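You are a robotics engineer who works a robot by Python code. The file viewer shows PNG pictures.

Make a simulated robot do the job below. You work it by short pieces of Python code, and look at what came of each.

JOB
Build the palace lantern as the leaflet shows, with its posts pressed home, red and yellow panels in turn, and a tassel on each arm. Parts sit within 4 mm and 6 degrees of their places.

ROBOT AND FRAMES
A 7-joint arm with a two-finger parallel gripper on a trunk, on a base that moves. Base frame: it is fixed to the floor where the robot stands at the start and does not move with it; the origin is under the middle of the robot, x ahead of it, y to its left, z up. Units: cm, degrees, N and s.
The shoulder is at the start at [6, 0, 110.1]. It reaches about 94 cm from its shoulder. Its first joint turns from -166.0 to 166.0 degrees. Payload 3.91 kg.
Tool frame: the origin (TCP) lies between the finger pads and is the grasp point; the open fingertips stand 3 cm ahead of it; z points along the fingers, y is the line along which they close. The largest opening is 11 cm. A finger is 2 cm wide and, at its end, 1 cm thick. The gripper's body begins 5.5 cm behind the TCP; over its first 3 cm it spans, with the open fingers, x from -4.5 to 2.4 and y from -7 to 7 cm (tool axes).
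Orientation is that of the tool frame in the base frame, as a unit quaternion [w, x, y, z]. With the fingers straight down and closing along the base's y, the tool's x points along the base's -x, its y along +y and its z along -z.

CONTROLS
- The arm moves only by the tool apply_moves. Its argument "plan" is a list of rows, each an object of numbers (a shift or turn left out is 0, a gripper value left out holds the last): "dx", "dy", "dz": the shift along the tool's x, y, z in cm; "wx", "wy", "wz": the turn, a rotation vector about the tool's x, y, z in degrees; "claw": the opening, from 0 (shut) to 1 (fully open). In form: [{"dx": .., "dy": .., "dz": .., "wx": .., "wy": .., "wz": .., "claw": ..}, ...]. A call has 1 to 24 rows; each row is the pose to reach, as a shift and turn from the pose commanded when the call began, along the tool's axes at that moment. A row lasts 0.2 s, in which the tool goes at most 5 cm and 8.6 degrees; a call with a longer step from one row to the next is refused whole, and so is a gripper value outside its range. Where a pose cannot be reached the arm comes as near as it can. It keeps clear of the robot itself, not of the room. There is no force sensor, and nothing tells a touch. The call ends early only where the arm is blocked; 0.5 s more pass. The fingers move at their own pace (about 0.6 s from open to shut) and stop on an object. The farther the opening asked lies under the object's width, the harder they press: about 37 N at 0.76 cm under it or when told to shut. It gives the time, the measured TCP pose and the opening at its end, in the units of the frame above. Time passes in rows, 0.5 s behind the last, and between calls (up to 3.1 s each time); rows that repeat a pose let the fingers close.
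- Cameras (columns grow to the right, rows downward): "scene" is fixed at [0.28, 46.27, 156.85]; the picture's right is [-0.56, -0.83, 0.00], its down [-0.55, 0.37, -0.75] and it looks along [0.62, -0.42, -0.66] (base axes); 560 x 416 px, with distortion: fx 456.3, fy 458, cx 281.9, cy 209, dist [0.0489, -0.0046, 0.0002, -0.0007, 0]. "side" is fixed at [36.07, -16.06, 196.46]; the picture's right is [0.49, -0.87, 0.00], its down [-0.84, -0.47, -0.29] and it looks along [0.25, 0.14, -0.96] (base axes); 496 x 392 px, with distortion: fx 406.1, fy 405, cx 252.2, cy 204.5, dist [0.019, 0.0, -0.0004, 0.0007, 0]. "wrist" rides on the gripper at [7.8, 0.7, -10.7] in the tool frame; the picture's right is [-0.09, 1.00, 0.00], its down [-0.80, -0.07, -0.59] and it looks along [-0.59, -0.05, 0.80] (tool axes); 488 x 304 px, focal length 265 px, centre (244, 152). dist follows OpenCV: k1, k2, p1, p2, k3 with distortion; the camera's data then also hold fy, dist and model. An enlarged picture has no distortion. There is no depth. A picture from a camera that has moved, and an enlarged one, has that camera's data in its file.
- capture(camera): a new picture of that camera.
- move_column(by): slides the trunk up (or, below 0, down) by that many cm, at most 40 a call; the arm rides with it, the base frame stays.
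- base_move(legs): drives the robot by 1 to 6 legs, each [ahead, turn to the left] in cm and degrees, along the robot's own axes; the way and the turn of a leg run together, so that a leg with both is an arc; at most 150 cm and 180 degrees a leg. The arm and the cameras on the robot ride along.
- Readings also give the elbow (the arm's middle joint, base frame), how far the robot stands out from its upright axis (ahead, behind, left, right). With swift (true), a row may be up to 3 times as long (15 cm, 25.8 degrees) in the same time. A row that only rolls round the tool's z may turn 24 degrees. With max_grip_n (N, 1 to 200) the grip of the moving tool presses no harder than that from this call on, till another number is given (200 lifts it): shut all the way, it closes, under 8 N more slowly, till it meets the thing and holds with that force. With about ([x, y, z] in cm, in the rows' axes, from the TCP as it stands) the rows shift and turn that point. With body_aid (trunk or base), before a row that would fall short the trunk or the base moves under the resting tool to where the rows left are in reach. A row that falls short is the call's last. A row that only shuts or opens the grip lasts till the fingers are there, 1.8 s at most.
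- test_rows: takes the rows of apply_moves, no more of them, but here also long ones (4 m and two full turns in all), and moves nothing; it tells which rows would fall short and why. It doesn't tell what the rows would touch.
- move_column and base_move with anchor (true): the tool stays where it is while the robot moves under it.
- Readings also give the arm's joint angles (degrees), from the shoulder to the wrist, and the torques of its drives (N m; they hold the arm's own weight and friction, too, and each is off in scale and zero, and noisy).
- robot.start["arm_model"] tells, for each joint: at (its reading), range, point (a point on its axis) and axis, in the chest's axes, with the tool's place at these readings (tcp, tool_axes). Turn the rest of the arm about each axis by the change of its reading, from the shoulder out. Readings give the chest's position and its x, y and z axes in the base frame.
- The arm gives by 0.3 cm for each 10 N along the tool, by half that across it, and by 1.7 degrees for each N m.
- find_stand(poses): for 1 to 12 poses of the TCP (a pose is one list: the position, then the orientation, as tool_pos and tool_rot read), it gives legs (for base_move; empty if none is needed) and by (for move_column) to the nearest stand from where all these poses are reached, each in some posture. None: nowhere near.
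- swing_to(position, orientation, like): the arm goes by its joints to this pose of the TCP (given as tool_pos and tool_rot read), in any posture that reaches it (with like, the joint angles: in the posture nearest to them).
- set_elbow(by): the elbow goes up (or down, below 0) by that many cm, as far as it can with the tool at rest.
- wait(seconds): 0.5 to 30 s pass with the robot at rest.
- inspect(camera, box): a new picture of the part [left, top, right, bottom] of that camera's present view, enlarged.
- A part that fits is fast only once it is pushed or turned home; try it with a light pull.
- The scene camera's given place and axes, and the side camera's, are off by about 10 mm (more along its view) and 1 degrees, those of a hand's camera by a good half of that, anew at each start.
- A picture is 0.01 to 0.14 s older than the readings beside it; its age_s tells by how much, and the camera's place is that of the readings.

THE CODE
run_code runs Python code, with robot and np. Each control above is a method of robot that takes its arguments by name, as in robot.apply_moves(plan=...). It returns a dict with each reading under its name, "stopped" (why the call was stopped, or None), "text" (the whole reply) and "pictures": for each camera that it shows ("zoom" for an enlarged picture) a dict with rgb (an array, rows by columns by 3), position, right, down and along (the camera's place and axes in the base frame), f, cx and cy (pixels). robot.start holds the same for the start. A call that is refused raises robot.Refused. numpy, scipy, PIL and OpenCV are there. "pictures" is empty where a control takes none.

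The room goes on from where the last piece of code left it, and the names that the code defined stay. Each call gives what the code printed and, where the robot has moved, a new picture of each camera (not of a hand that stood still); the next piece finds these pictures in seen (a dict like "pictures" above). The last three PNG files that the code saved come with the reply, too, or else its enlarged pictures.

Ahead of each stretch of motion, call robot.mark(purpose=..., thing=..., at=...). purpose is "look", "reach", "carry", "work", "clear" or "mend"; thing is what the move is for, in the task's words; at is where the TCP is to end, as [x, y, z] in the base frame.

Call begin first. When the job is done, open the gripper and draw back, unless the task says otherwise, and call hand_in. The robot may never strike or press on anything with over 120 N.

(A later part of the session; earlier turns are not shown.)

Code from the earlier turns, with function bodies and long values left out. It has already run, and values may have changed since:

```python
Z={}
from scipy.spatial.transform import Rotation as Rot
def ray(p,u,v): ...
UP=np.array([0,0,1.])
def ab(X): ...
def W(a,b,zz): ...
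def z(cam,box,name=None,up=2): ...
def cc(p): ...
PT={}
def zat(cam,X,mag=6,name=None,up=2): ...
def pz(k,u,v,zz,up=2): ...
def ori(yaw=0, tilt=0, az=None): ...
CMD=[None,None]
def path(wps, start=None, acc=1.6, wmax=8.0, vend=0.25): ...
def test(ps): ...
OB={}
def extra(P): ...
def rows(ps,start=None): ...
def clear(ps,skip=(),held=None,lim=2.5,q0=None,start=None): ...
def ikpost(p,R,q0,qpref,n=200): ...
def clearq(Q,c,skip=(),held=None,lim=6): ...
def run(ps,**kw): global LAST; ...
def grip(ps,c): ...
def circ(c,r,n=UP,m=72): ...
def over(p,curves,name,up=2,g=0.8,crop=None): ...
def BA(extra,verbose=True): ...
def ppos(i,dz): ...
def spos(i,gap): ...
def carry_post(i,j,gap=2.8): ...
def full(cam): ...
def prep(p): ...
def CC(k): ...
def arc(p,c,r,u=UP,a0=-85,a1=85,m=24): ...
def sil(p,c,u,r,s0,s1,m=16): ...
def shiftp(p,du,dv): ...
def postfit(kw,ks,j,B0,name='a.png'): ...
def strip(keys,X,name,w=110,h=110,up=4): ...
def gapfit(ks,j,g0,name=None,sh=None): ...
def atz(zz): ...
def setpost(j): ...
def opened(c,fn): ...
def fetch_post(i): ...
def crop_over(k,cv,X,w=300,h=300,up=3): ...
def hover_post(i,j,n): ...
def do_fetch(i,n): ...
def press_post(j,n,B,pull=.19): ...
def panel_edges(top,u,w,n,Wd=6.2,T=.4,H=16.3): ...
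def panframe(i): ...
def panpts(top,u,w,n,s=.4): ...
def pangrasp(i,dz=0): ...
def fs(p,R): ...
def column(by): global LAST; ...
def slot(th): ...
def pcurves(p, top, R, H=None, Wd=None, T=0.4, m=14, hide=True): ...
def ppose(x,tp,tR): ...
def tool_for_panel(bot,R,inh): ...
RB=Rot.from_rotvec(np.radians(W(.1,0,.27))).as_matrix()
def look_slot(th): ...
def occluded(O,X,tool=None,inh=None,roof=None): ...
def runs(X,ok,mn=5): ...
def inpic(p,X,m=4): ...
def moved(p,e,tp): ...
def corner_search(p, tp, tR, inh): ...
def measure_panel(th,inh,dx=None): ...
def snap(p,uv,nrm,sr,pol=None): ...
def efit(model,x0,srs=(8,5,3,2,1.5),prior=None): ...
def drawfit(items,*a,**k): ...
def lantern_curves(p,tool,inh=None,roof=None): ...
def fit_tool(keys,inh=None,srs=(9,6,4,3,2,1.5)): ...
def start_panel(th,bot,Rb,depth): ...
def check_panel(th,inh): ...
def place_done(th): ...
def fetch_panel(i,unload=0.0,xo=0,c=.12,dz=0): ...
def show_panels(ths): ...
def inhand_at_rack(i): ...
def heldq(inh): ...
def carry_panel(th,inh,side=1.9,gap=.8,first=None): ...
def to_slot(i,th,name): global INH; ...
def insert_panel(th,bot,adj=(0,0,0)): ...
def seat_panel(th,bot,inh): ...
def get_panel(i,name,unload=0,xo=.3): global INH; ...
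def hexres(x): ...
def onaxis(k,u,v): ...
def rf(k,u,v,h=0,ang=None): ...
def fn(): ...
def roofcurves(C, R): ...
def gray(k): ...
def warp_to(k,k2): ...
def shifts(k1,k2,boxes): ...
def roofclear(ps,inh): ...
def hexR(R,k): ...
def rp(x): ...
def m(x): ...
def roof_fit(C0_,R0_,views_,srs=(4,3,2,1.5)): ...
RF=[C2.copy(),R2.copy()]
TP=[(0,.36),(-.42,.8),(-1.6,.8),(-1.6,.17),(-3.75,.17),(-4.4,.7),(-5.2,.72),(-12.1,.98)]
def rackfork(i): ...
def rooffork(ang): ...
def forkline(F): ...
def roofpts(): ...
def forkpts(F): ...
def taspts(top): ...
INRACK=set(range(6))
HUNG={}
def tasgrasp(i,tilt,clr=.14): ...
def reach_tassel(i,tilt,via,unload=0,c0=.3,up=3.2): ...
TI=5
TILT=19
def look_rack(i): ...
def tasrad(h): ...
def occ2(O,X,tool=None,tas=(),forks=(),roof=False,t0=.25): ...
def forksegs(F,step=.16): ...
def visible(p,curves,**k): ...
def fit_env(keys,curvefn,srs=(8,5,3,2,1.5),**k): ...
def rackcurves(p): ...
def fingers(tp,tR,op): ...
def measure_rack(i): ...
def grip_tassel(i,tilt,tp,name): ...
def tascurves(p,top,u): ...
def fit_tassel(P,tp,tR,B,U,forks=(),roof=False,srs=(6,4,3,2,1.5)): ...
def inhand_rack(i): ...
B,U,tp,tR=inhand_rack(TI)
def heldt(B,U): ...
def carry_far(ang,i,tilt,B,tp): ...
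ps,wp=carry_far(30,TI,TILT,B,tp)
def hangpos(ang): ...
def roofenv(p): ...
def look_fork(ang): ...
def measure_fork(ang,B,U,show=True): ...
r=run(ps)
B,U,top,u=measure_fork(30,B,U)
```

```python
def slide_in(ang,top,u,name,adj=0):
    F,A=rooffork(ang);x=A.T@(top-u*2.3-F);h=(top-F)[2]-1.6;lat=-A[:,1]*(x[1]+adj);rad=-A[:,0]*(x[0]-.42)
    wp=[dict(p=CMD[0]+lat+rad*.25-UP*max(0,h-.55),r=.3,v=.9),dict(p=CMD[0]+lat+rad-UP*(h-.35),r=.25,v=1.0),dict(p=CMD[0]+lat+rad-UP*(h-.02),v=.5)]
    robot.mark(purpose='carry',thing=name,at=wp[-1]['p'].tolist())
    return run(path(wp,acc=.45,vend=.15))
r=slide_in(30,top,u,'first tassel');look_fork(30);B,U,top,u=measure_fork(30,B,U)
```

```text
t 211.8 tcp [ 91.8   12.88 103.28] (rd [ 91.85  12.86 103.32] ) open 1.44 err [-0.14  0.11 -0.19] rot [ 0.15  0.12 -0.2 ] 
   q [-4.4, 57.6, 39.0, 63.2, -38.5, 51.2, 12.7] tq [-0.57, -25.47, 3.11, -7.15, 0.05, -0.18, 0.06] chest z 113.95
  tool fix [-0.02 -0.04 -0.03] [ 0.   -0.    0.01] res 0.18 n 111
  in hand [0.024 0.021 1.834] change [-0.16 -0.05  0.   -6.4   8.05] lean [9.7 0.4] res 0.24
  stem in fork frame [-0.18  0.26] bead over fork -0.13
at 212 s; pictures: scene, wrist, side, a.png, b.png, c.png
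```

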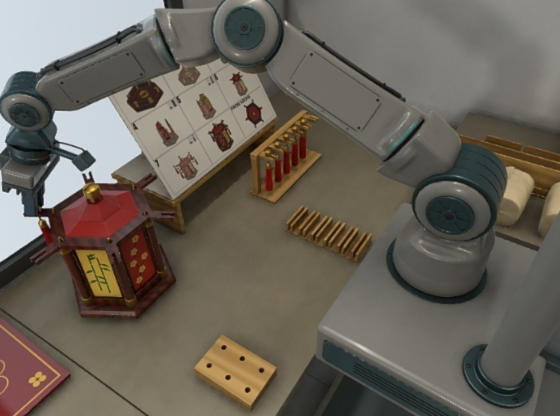

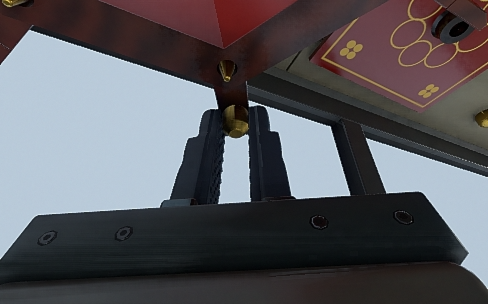

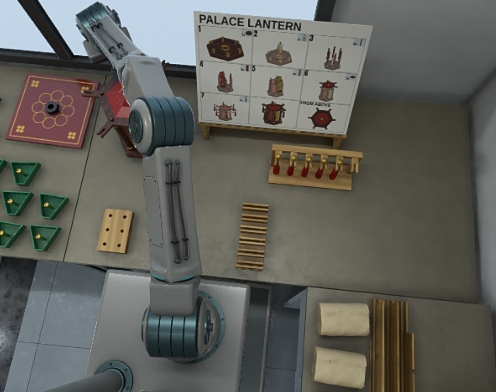

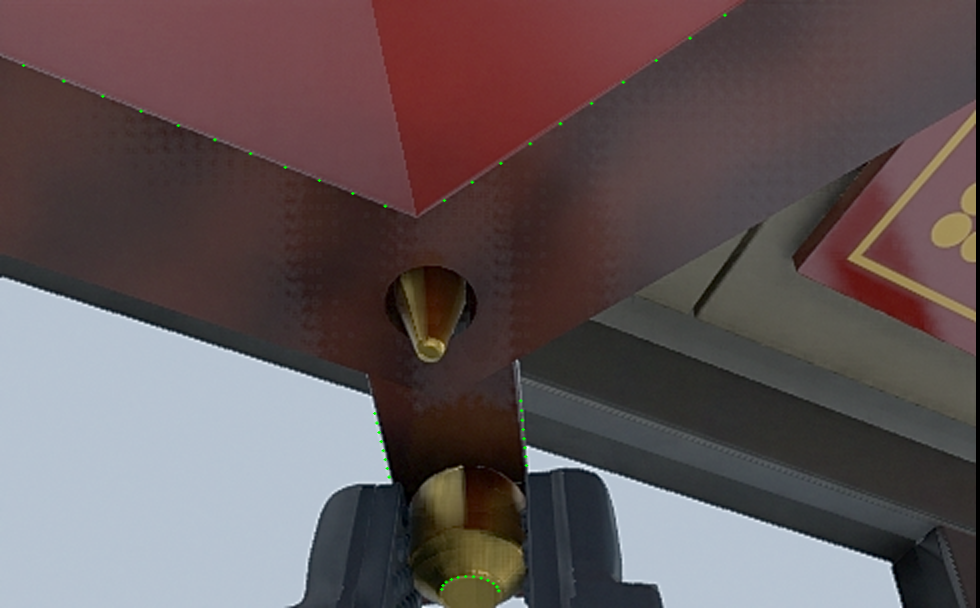

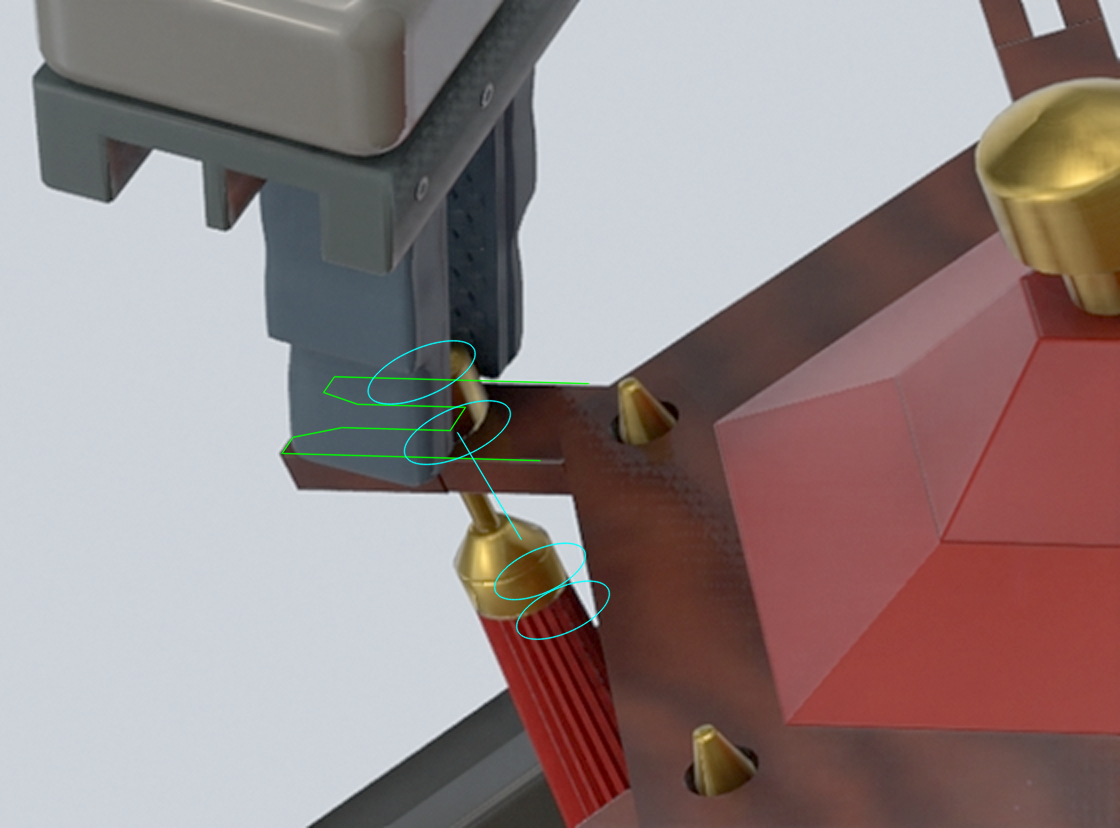

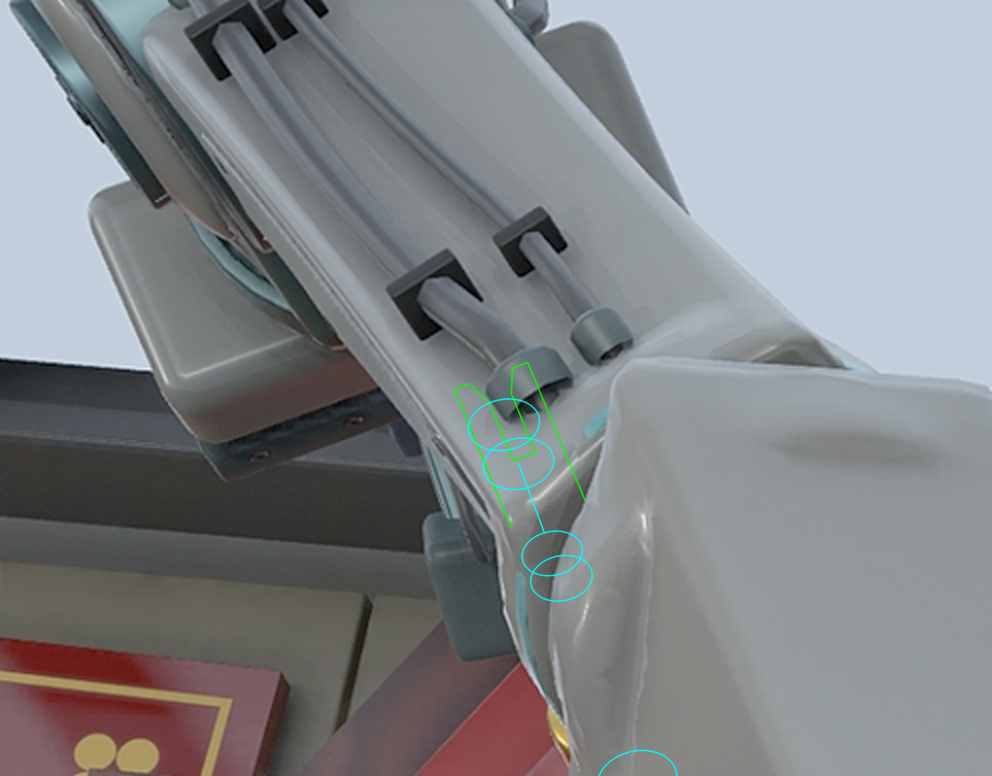

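```python
def tasdraw(top,u=UP,col=1): return [(circ(top+u*h,r,u),col) for h,r in TP[:3]+TP[5:]]+[(np.array([top-u*1.6,top-u*3.75]),col)]
def check_hung(ang,B):
    F,A=rooffork(ang);tp,tR=Z['wt']['tp'],Z['wt']['tR']
    tp,tR,it,P=fit_env(['wt','wtf'],roofenv,tas=[(tp+tR@B,UP)]+[(t,UP) for t in HUNG.values()],roof=True,srs=(7,5,3,2,1.5))
    top=tp+tR@B;print('  bead off its place (radial, across, up)',(A.T@(top-hangpos(ang))).round(2))
    cv=[forkline((F,A))]+tasdraw(hangpos(ang));over('st',cv,'b.png',2,.65);over('wt',cv,'a.png',2,.65);over('dt',cv,'c.png',2,.65)
B=np.array([-.12,.05,1.88]);check_hung(30,B)
```

```text
tool fix [-0.02 -0.04 -0.03] [ 0.   -0.    0.01] res 0.18 n 111
  bead off its place (radial, across, up) [-0.07  0.1  -0.13]
at 212 s; pictures: b.png, a.png, c.png
```

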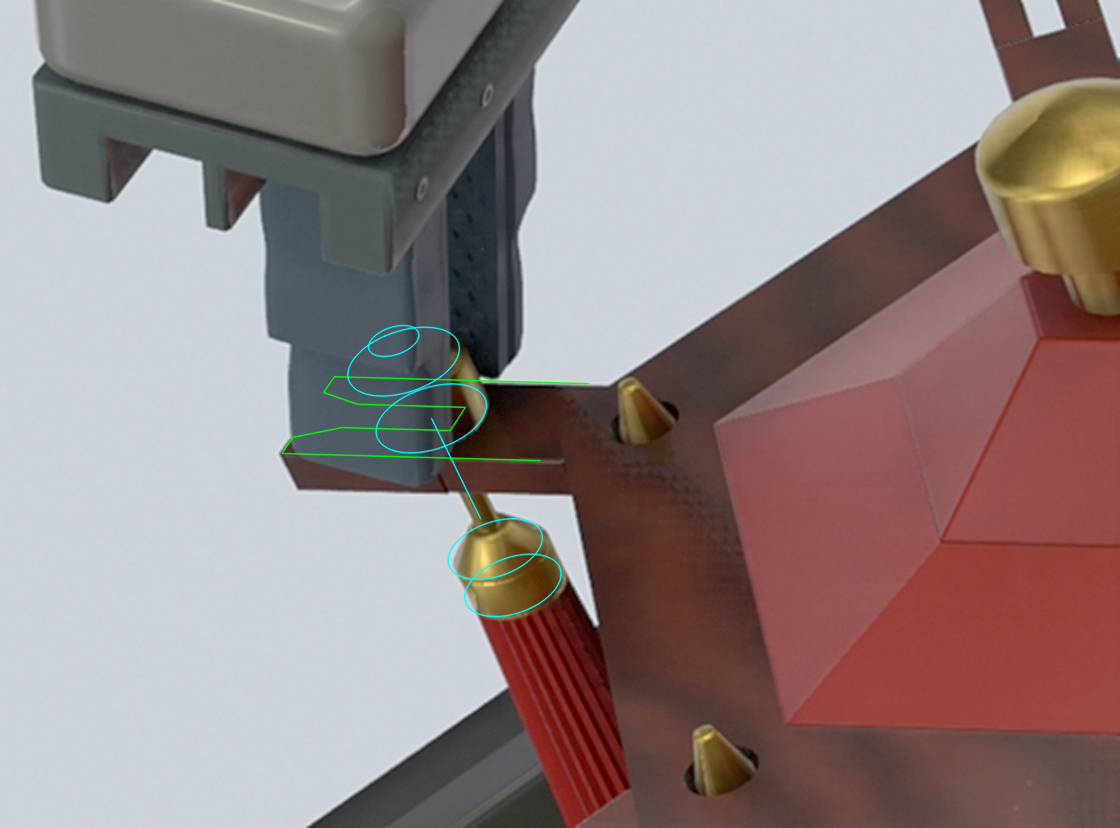

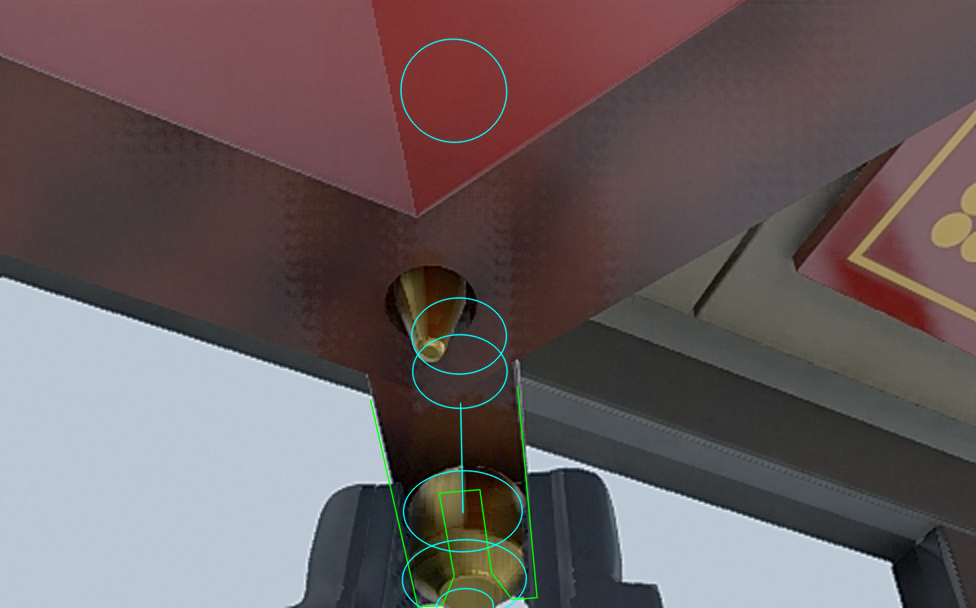

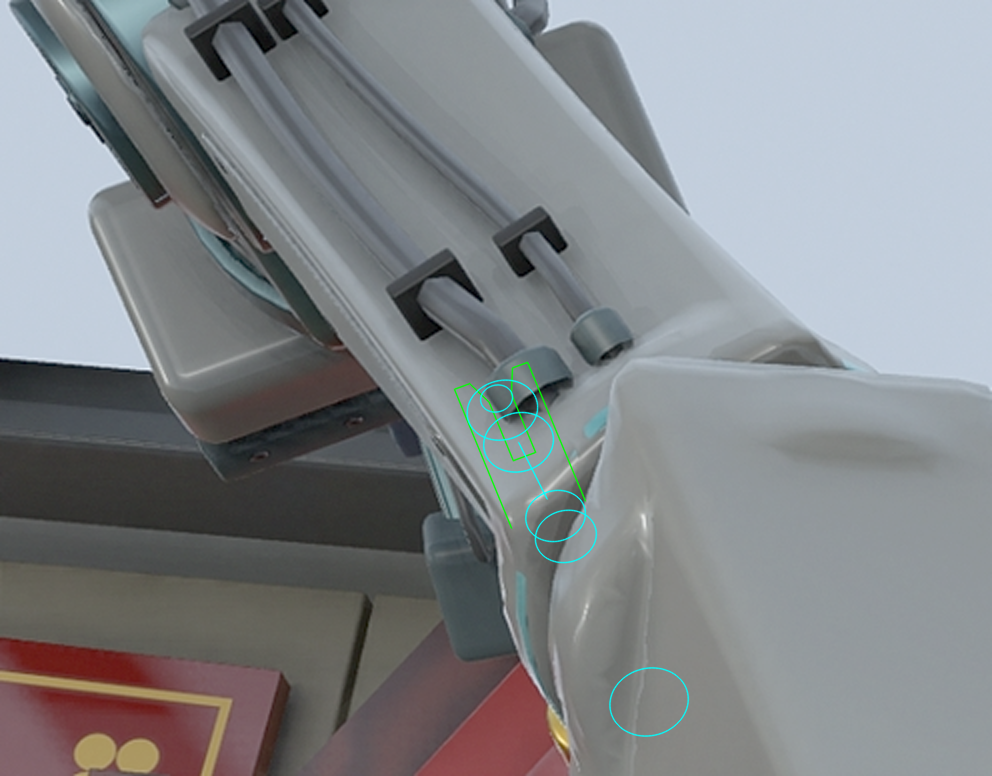

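```python
def hung(ang): HUNG[ang]=hangpos(ang);OB['H%d'%ang]=taspts(HUNG[ang])
def show_lantern(n1='b.png',n2='c.png'):
    Z['Ld']=zat('side',RF[0]-UP*2,3.6);Z['Ls']=zat('scene',RF[0]-UP*4,2.8)
    cv=[forkline(rooffork(a)) for a in range(30,360,60) if a not in HUNG]+[(circ(t+UP*h,r),1) for t in HUNG.values() for h,r in (TP[0],TP[-1])]
    over('Ls',cv,n1,2,.65);over('Ld',cv,n2,2,.65)
hung(30);TI=4;TILT=17
ps,g=reach_tassel(TI,TILT,[dict(p=W(87.5,3,110),r=5,v=4.9),dict(p=W(74,-15,108.5),R=ori(10,18),r=10,v=4.9)],c0=.28,up=3.6);Q=clear(ps,lim=2.8)
for (p_,R_,c),q in zip(ps,Q): print(ab(p_).round(1),round(c,2),q.round(0))
```

```text
20 rows, reach 44.2..66.8 {('roof', 'fing'): (2.04, 0), ('L5', 'fing'): (2.43, 0), ('F30', 'fing'): (0.63, 0), ('H30', 'fing'): (0.65, 0), ('T3', 'fing'): (1.6, 19), ('T4', 'fing'): (1.36, 19), ('RF3', 'fing'): (2.47, 19), ('RF4', 'fing'): (2.36, 19), ('RF5', 'fing'): (2.37, 19)}
  q end [ 68.  44.  39. 101. -28.  32. -19.] min [ -5.  24.  39.  61. -39.  29. -19.] max [ 68.  58.  45. 118. -24.  55.  13.] maxstep [6. 5. 2. 9. 2. 4. 5.] elbow [ 38. -41. 139.]
[ 91.9  12.8 103.5] 0.28 [ -5.  58.  39.  62. -39.  52.  12.]
[ 91.9  12.8 104.3] 0.28 [ -5.  57.  39.  62. -38.  52.  12.]
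[ 91.9  12.7 106.4] 0.28 [ -4.  56.  40.  61. -38.  55.  11.]
[ 90.8  10.3 107.8] 0.28 [ -1.  52.  41.  67. -37.  53.  11.]
[ 88.9   6.2 109. ] 0.28 [  6.  47.  43.  75. -35.  51.  10.]
[ 86.6   2.  109.7] 0.28 [ 12.  42.  44.  84. -34.  47.   9.]
[ 83.8  -1.9 109.6] 0.28 [ 18.  37.  44.  93. -32.  43.  11.]
[ 80.9  -5.7 109.3] 0.28 [ 23.  32.  44. 101. -31.  39.  13.]
[ 78.2  -9.7 108.9] 0.28 [ 29.  28.  44. 108. -29.  36.  13.]
[ 75.9 -13.9 108.4] 0.28 [ 35.  25.  44. 113. -27.  33.  11.]
[ 74.2 -18.3 107.6] 0.28 [ 42.  24.  45. 117. -25.  31.   7.]
[ 73.  -23.  106.7] 0.28 [ 48.  24.  45. 118. -24.  29.   3.]
[ 72.4 -27.6 105.7] 0.28 [ 53.  26.  44. 117. -24.  29.  -2.]
[ 71.8 -32.3 104.7] 0.28 [ 58.  28.  44. 116. -25.  29.  -6.]
[ 71.2 -37.  103.7] 0.28 [ 62.  31.  43. 113. -25.  29. -10.]
[ 70.7 -41.6 102.6] 0.28 [ 65.  35.  42. 110. -26.  30. -14.]
[ 70.2 -45.5 101.8] 0.28 [ 68.  38.  41. 106. -26.  32. -17.]
[ 70.1 -47.8 100.5] 0.28 [ 68.  40.  40. 104. -27.  32. -18.]
[ 70.4 -49.1  99. ] 0.28 [ 68.  43.  39. 102. -28.  32. -19.]
[ 70.5 -49.6  98.4] 0.28 [ 68.  44.  39. 101. -28.  32. -19.]
at 212 s; pictures: none, as the robot has not moved
```

```python
robot.mark(purpose='reach',thing='second tassel',at=g.tolist())
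run(ps);look_rack(TI);tp,tR=measure_rack(TI);print(ab(tp-g));show_lantern()
```

```text
t 216.5 tcp [ 70.17 -49.46  98.14] (rd [ 70.23 -49.54  98.03] ) open 3.04 err [-0.3   0.14 -0.3 ] rot [-0.14 -0.01 -0.18] 
   q [67.4, 43.7, 37.3, 101.8, -27.4, 30.4, -19.6] tq [-0.1, -19.93, 3.19, -6.24, 0.15, -0.32, 0.11] chest z 114.17
  tool fix [ 0.07 -0.05 -0.03] [-0.    0.03  0.02] res 0.25 n 589
[-0.33  -0.061  1.814]
at 217 s; pictures: scene, wrist, side, a.png, b.png, c.png
```

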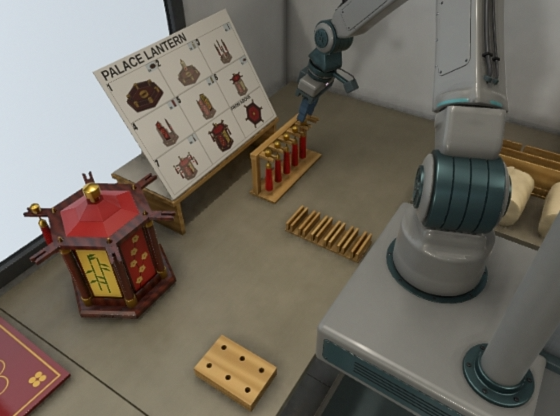

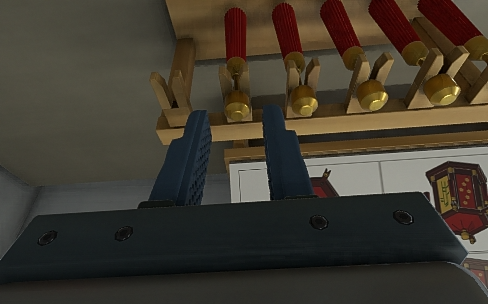

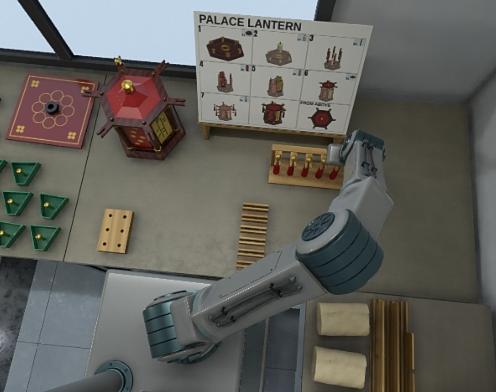

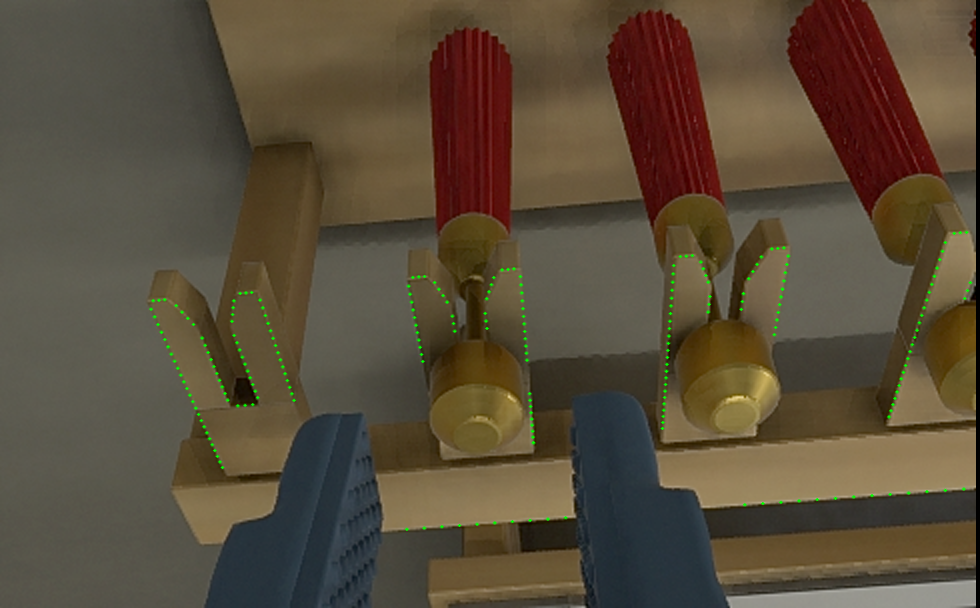

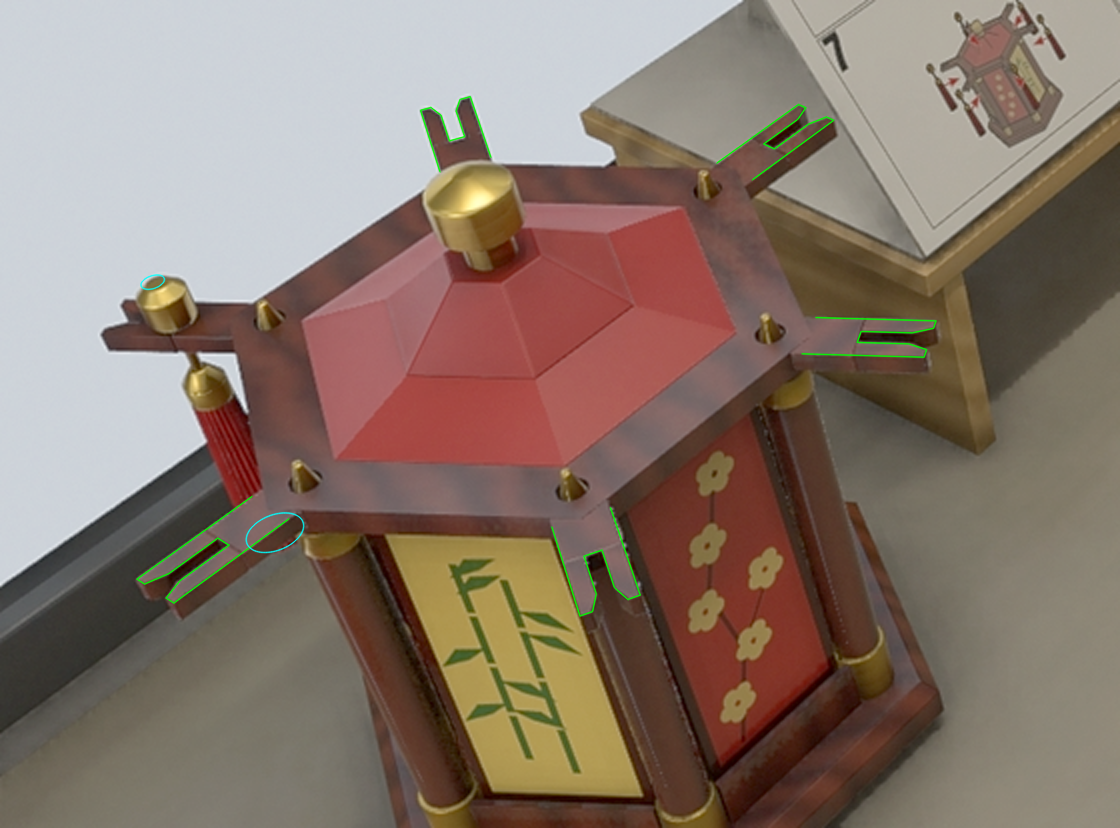

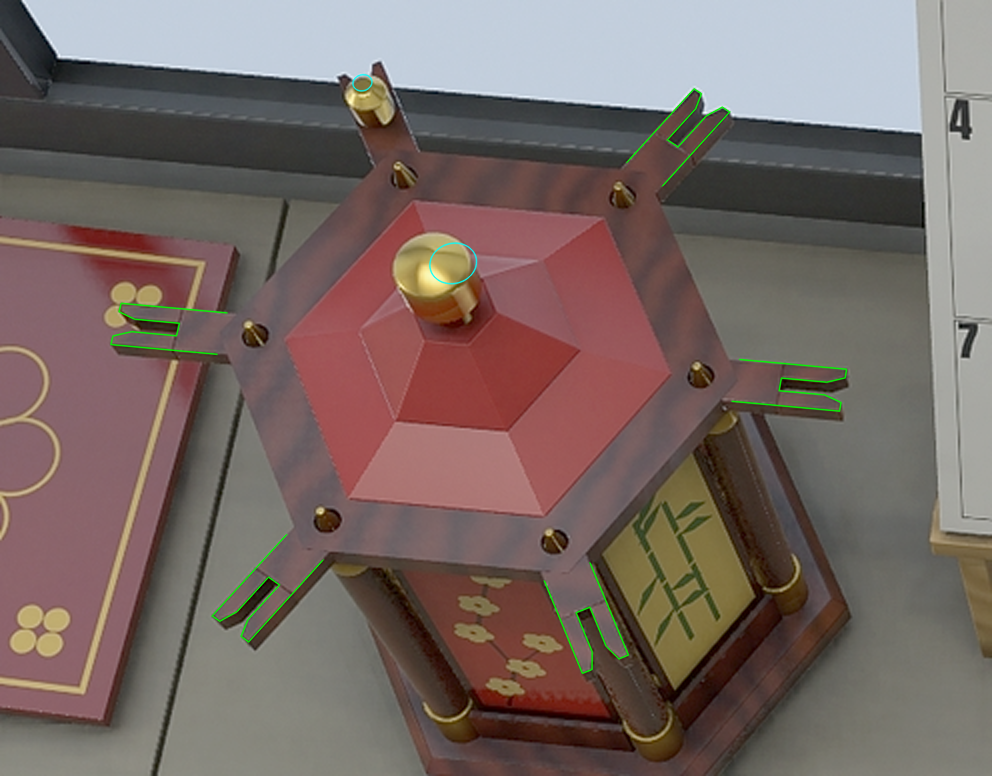

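```python
r,tp,tR=grip_tassel(TI,TILT,tp,'second tassel');assert 1.3<r['opening']<1.6
B,U,tp,tR=inhand_rack(TI)
ang=330;F,A=rooffork(ang);R=RB@ori(-30.46,TILT);Rg=CMD[1];top=CMD[0]+Rg@B;t=ab(top);end=F+A[:,0]*3.3+UP*(1.61+.55)+W(.1,-.1,.15)
P=lambda X,R_:X-R_@B
Rm=ori(-4,TILT)
wp=[dict(p=P(top+W(-.5,0,.45),Rg),r=.3,v=1.6),dict(p=P(top+W(-5.0,0,.55),Rg),r=1.6,v=2.6),dict(p=P(W(65.8,t[1]+12.5,107),Rg),r=7,v=4.97),dict(p=P(W(77,-11,115),Rg),r=10,v=4.97),
    dict(p=P(W(94.6,5.5,115.3),Rm),R=Rm,r=2.5,v=4.97),dict(p=P(W(96.2,4.6,103.3),R),R=R,r=3.5,v=4.5),dict(p=P(end+A[:,1]*1.8+A[:,0]*.3,R),r=1.5,v=3),dict(p=P(end,R),v=2)]
ps=path(wp,acc=1.4,vend=.3);sk=('T4','RF4')
Q=clear(ps,held=heldt(B,U),skip=sk,lim=2.5)
Q2=clear(path([dict(w,v=.6) for w in wp]),held=heldt(B,U),skip=sk,lim=2.5)
for (p_,R_,c),q in zip(ps,Q): print(ab(p_+R_@B).round(1),q.round(0))
```

```text
t 218.2 tcp [ 70.59 -49.44  96.4 ] (rd [ 70.48 -49.42  96.39] ) open 1.44 err [-0.22  0.1  -0.23] rot [-0.24 -0.06 -0.18] 
   q [66.7, 45.8, 37.0, 101.7, -30.4, 29.0, -17.1] tq [-1.28, -20.06, 3.18, -5.84, 0.16, -0.22, 0.07] chest z 114.15
  tool fix [0.01 0.06 0.01] [0.   0.03 0.02] res 0.26 n 535
  tool-g [0.02 0.07 0.12]
  tool fix [0.01 0.06 0.01] [0.   0.03 0.02] res 0.26 n 535
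  from rack [-0.015 -0.071  1.901]
  in hand [-0.115  0.031  1.926] change [ 0.1   0.1   0.    0.34 -0.02] lean [-0.   0.3] res 0.32
23 rows, reach 42.8..69.9 {('rack', 'fing'): (2.39, 0), ('rack', 'held'): (2.27, 0), ('T3', 'held'): (2.41, 0), ('RF5', 'fing'): (2.39, 0), ('RF3', 'held'): (1.99, 3), ('RF2', 'held'): (2.2, 4), ('RF1', 'held'): (2.22, 5), ('roof', 'held'): (2.43, 15), ('L0', 'held'): (2.21, 15), ('wall', 'body'): (2.37, 20), ('F330', 'fing'): (1.01, 22), ('F330', 'held'): (0.91, 22)}
  q end [ -3.  57.  30.  59. -43.  63.  66.] min [ -9.  16.  30.  47. -43.  27. -20.] max [ 75.  61.  55. 121. -16.  72.  66.] maxstep [ 9.  8.  4. 15.  4.  6.  9.] elbow [ 59. -12. 132.]
152 rows, reach 42.8..69.9 {('rack', 'fing'): (2.12, 0), ('rack', 'held'): (2.05, 0), ('T3', 'held'): (2.41, 0), ('RF5', 'fing'): (2.36, 0), ('RF3', 'held'): (1.96, 14), ('RF2', 'held'): (2.2, 24), ('RF1', 'held'): (2.22, 32), ('L0', 'held'): (2.21, 115), ('roof', 'held'): (2.43, 115), ('F330', 'held'): (0.91, 151), ('wall', 'body'): (2.34, 145), ('F330', 'fing'): (1.01, 151)}
  q end [ -3.  57.  30.  59. -43.  63.  66.] min [ -9.  16.  30.  47. -43.  27. -20.] max [ 75.  61.  55. 121. -16.  73.  66.] maxstep [1. 1. 1. 2. 1. 1. 2.] elbow [ 59. -12. 132.]
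[ 70.8 -49.5  95.3] [ 68.  45.  38. 102. -30.  30. -18.]
[ 68.6 -49.5  95.3] [ 70.  44.  38. 105. -30.  28. -19.]
[ 66.5 -48.8  96. ] [ 73.  41.  40. 110. -29.  27. -20.]
[ 66.3 -45.6  99. ] [ 74.  36.  42. 114. -27.  27. -18.]
[ 66.1 -42.  102.3] [ 75.  30.  47. 117. -23.  29. -16.]
[ 66.3 -38.1 105.4] [ 75.  24.  51. 120. -19.  31. -15.]
[ 67.3 -33.9 107.7] [ 73.  19.  54. 121. -16.  33. -11.]
[ 69.  -29.6 109.3] [ 67.  17.  55. 120. -16.  34.  -5.]
[ 70.9 -25.2 110.6] [ 60.  16.  54. 118. -17.  36.   2.]
[ 72.8 -20.8 112. ] [ 53.  16.  53. 115. -19.  39.  10.]
[ 74.8 -16.5 113.2] [ 45.  18.  52. 111. -22.  42.  18.]
[ 77.3 -12.3 114.2] [ 36.  21.  50. 105. -26.  46.  25.]
[ 80.2  -8.4 114.8] [ 27.  25.  48.  98. -30.  51.  32.]
[ 83.6  -4.8 115.1] [ 19.  31.  46.  89. -34.  56.  36.]
[ 87.2  -1.4 115.2] [ 11.  37.  43.  78. -37.  61.  39.]
[ 90.8   2.  115.2] [  4.  44.  42.  65. -39.  66.  39.]
[ 94.1   4.9 114.8] [ -4.  52.  40.  50. -41.  72.  39.]
[ 95.1   5.2 111.6] [ -6.  55.  37.  48. -42.  72.  46.]
[ 95.6   4.9 107.9] [ -7.  57.  34.  49. -42.  70.  55.]
[ 96.1   4.6 104.3] [ -9.  61.  31.  47. -43.  69.  63.]
[ 96.2   2.3 102.7] [ -7.  60.  30.  51. -43.  67.  65.]
[ 95.5   0.4 102.4] [ -4.  58.  30.  56. -43.  64.  66.]
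[ 95.   -0.3 102.4] [ -3.  57.  30.  59. -43.  63.  66.]
at 218 s; pictures: scene, wrist, side, b.png, a.png
```

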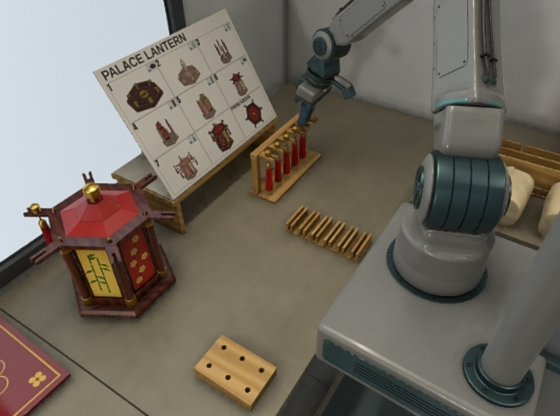

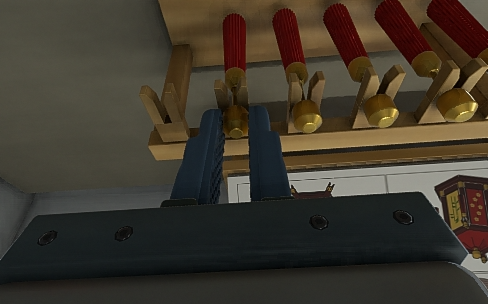

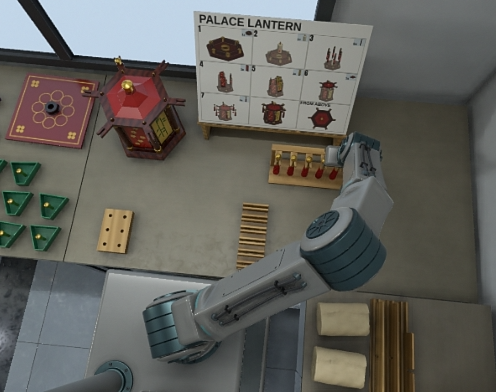

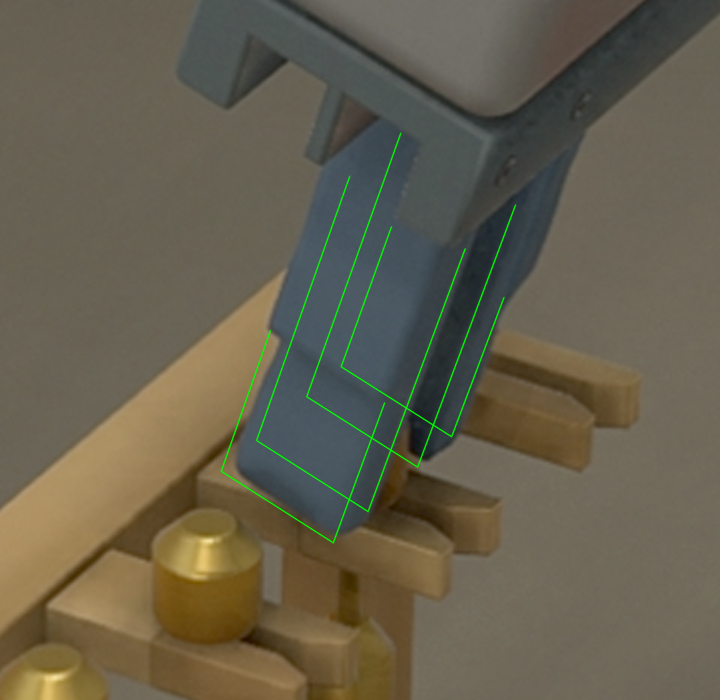

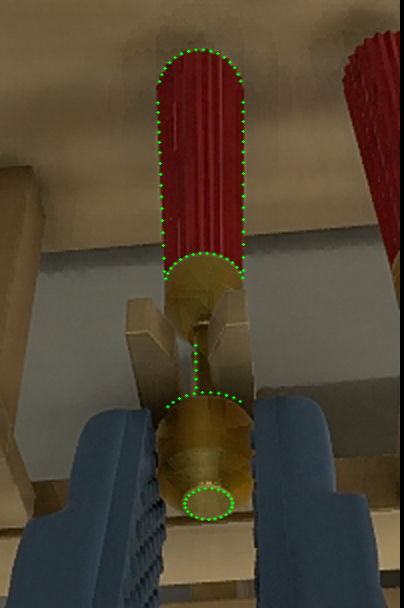

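```python
def line_az(o1,o2):
    out=[]
    for k,(u0,v0),(u1,v1) in(o1,o2):
        r0=ray(cc(Z[k]),u0/2,v0/2);r1=ray(cc(Z[k]),u1/2,v1/2);o=ab(r0[0]);d=ab(r0[1]+r1[1]);out.append((o[[0,2]],d[[0,2]]))
    (o,d),(p_,e)=out;t=np.linalg.solve(np.c_[d,-e],p_-o);return (o+d*t[0]).round(1)
print('glass edge',line_az(('Ld',(60,60),(920,133)),('Ls',(0,595),(210,450))))
print('table back',line_az(('Ld',(0,175),(920,255)),('Ls',(0,735),(260,540))))
print([pz('Ld',u,v,80.1).round(1) for u,v in[(0,175),(920,255)]])
z('side',[0,0,250,110],'a.png')
```

```text
glass edge [104.5  84.1]
table back [98.1 84.4]
[array([101. ,  38.7,  80.1]), array([100.8,  -4.3,  80.1])]
at 218 s; pictures: a.png
```

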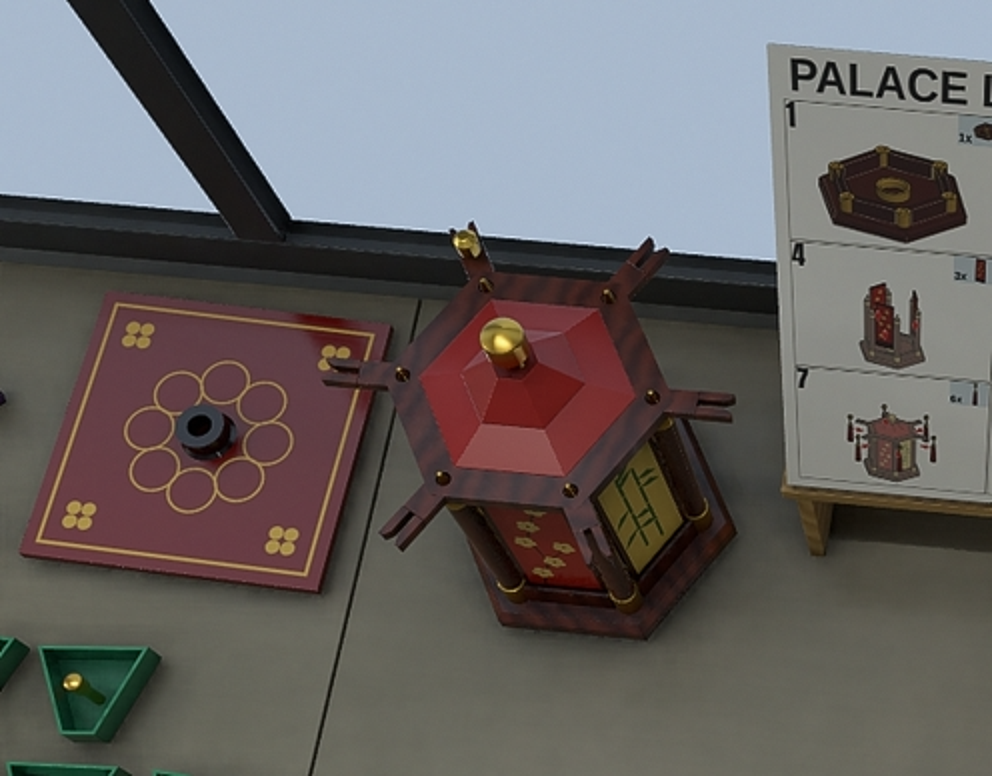

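```python
robot.mark(purpose='carry',thing='second tassel',at=(hangpos(330)-ps[-1][1]@B).tolist())
r=run(ps);INRACK.discard(TI);del OB['T%d'%TI]
look_fork(330)
assert r['opening']>1.2
B,U,top,u=measure_fork(330,B,U)
```

```text
t 223.2 tcp [ 94.14   0.03 103.98] (rd [ 94.15   0.05 103.94] ) open 1.4 err [-0.24 -0.01 -0.2 ] rot [-0.01  0.09 -0.23] 
   q [-3.3, 56.4, 29.5, 59.6, -42.3, 62.0, 66.3] tq [-0.32, -25.73, 2.26, -7.89, -0.12, -0.02, 0.08] chest z 114.21
  tool fix [0.07 0.02 0.03] [0.   0.   0.01] res 0.25 n 174
  in hand [-0.148 -0.064  1.937] change [ 0.03 -0.1  -0.   -1.81  0.35] lean [-0.4 -1.6] res 0.44
  stem in fork frame [ 3.3  -0.15] bead over fork 0.55
at 223 s; pictures: scene, wrist, side, a.png, b.png, c.png
```

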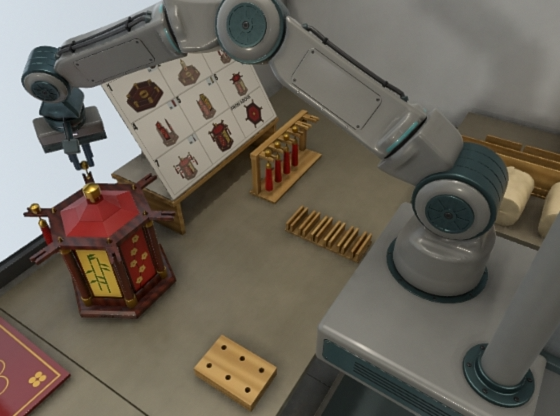

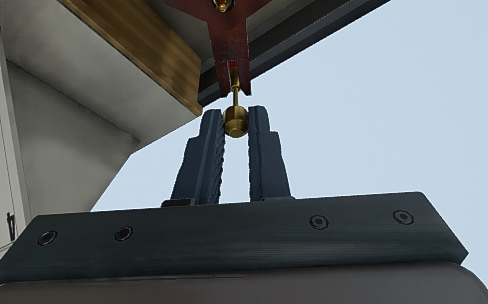

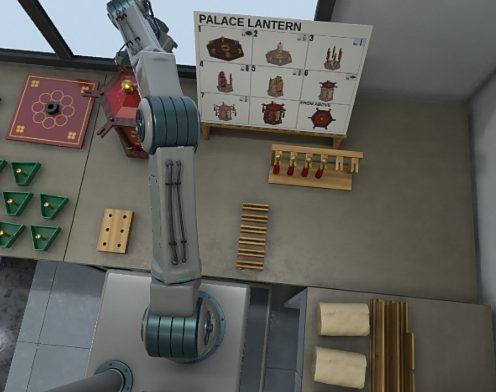

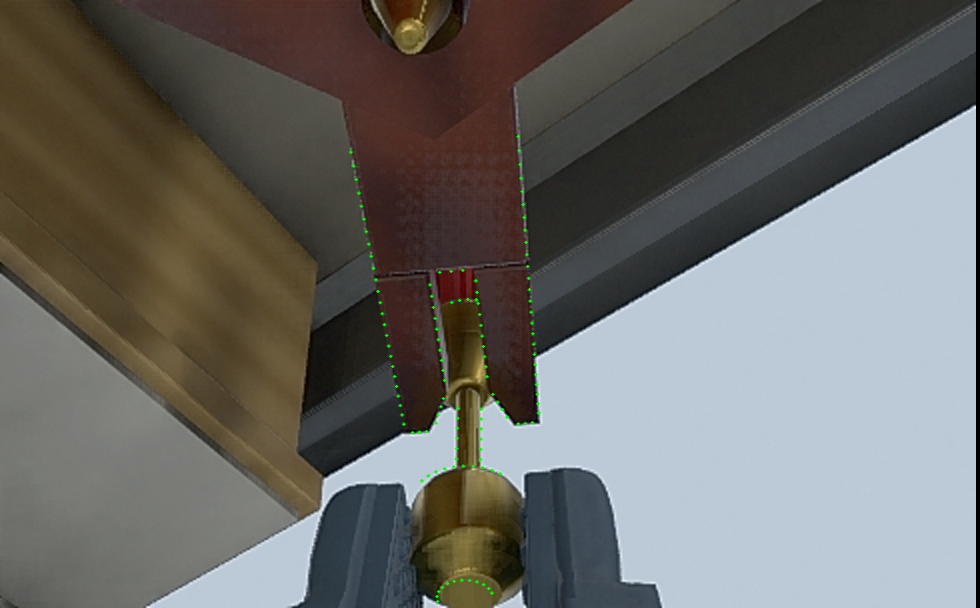

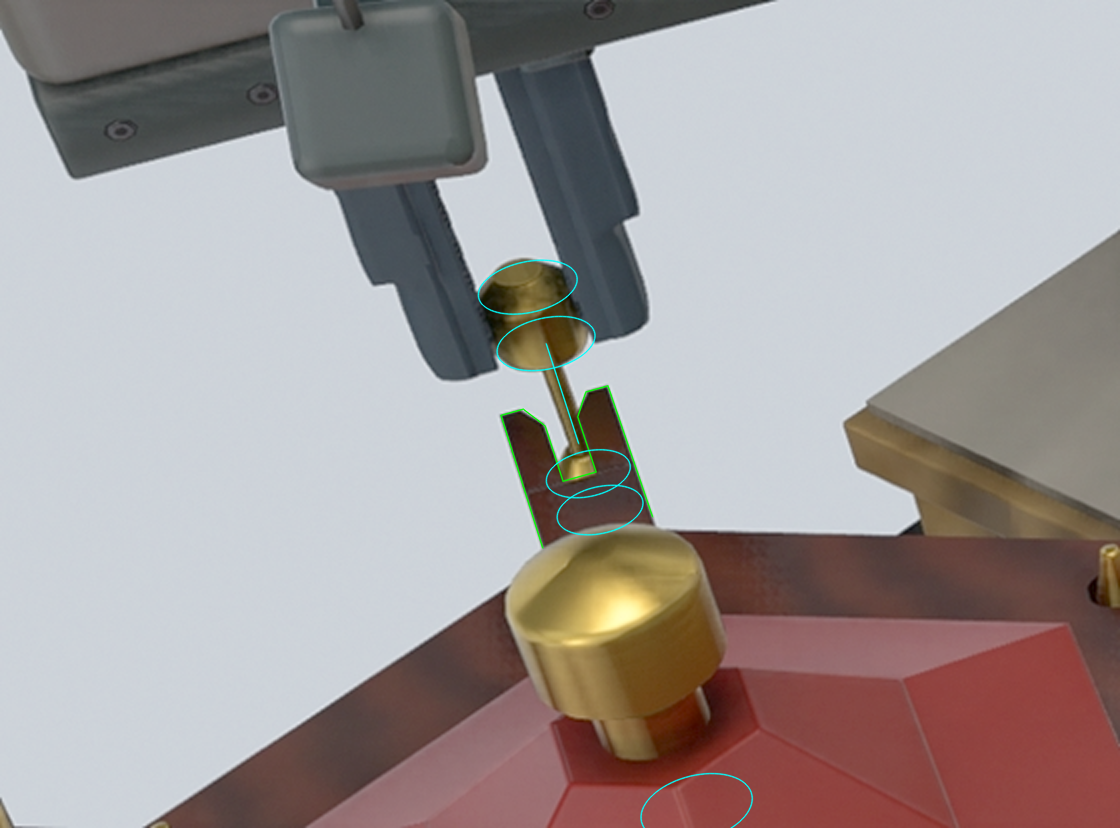

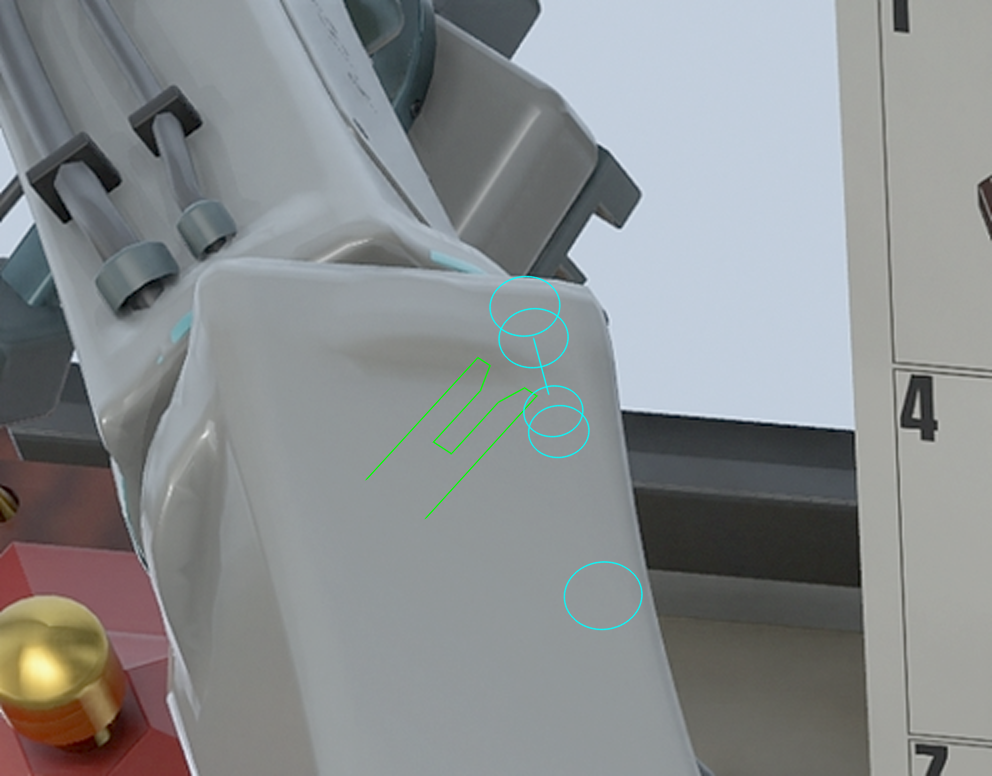

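```python
r=slide_in(330,top,u,'second tassel',adj=.03);look_fork(330);B=np.array([-.12,0,1.9]);check_hung(330,B)
```

```text
t 225.1 tcp [ 91.65   1.66 103.55] (rd [ 91.86   1.7  103.62] ) open 1.41 err [-0.3   0.06 -0.08] rot [-0.04  0.18 -0.05] 
   q [-4.0, 53.1, 28.9, 66.9, -42.4, 59.1, 70.5] tq [-0.3, -25.16, 1.9, -7.5, -0.26, -0.05, 0.07] chest z 114.21
  tool fix [ 0.05 -0.05 -0.14] [-0.01 -0.    0.01] res 0.24 n 99
  bead off its place (radial, across, up) [-0.09 -0.07 -0.02]
at 225 s; pictures: scene, wrist, side, b.png, a.png, c.png
```

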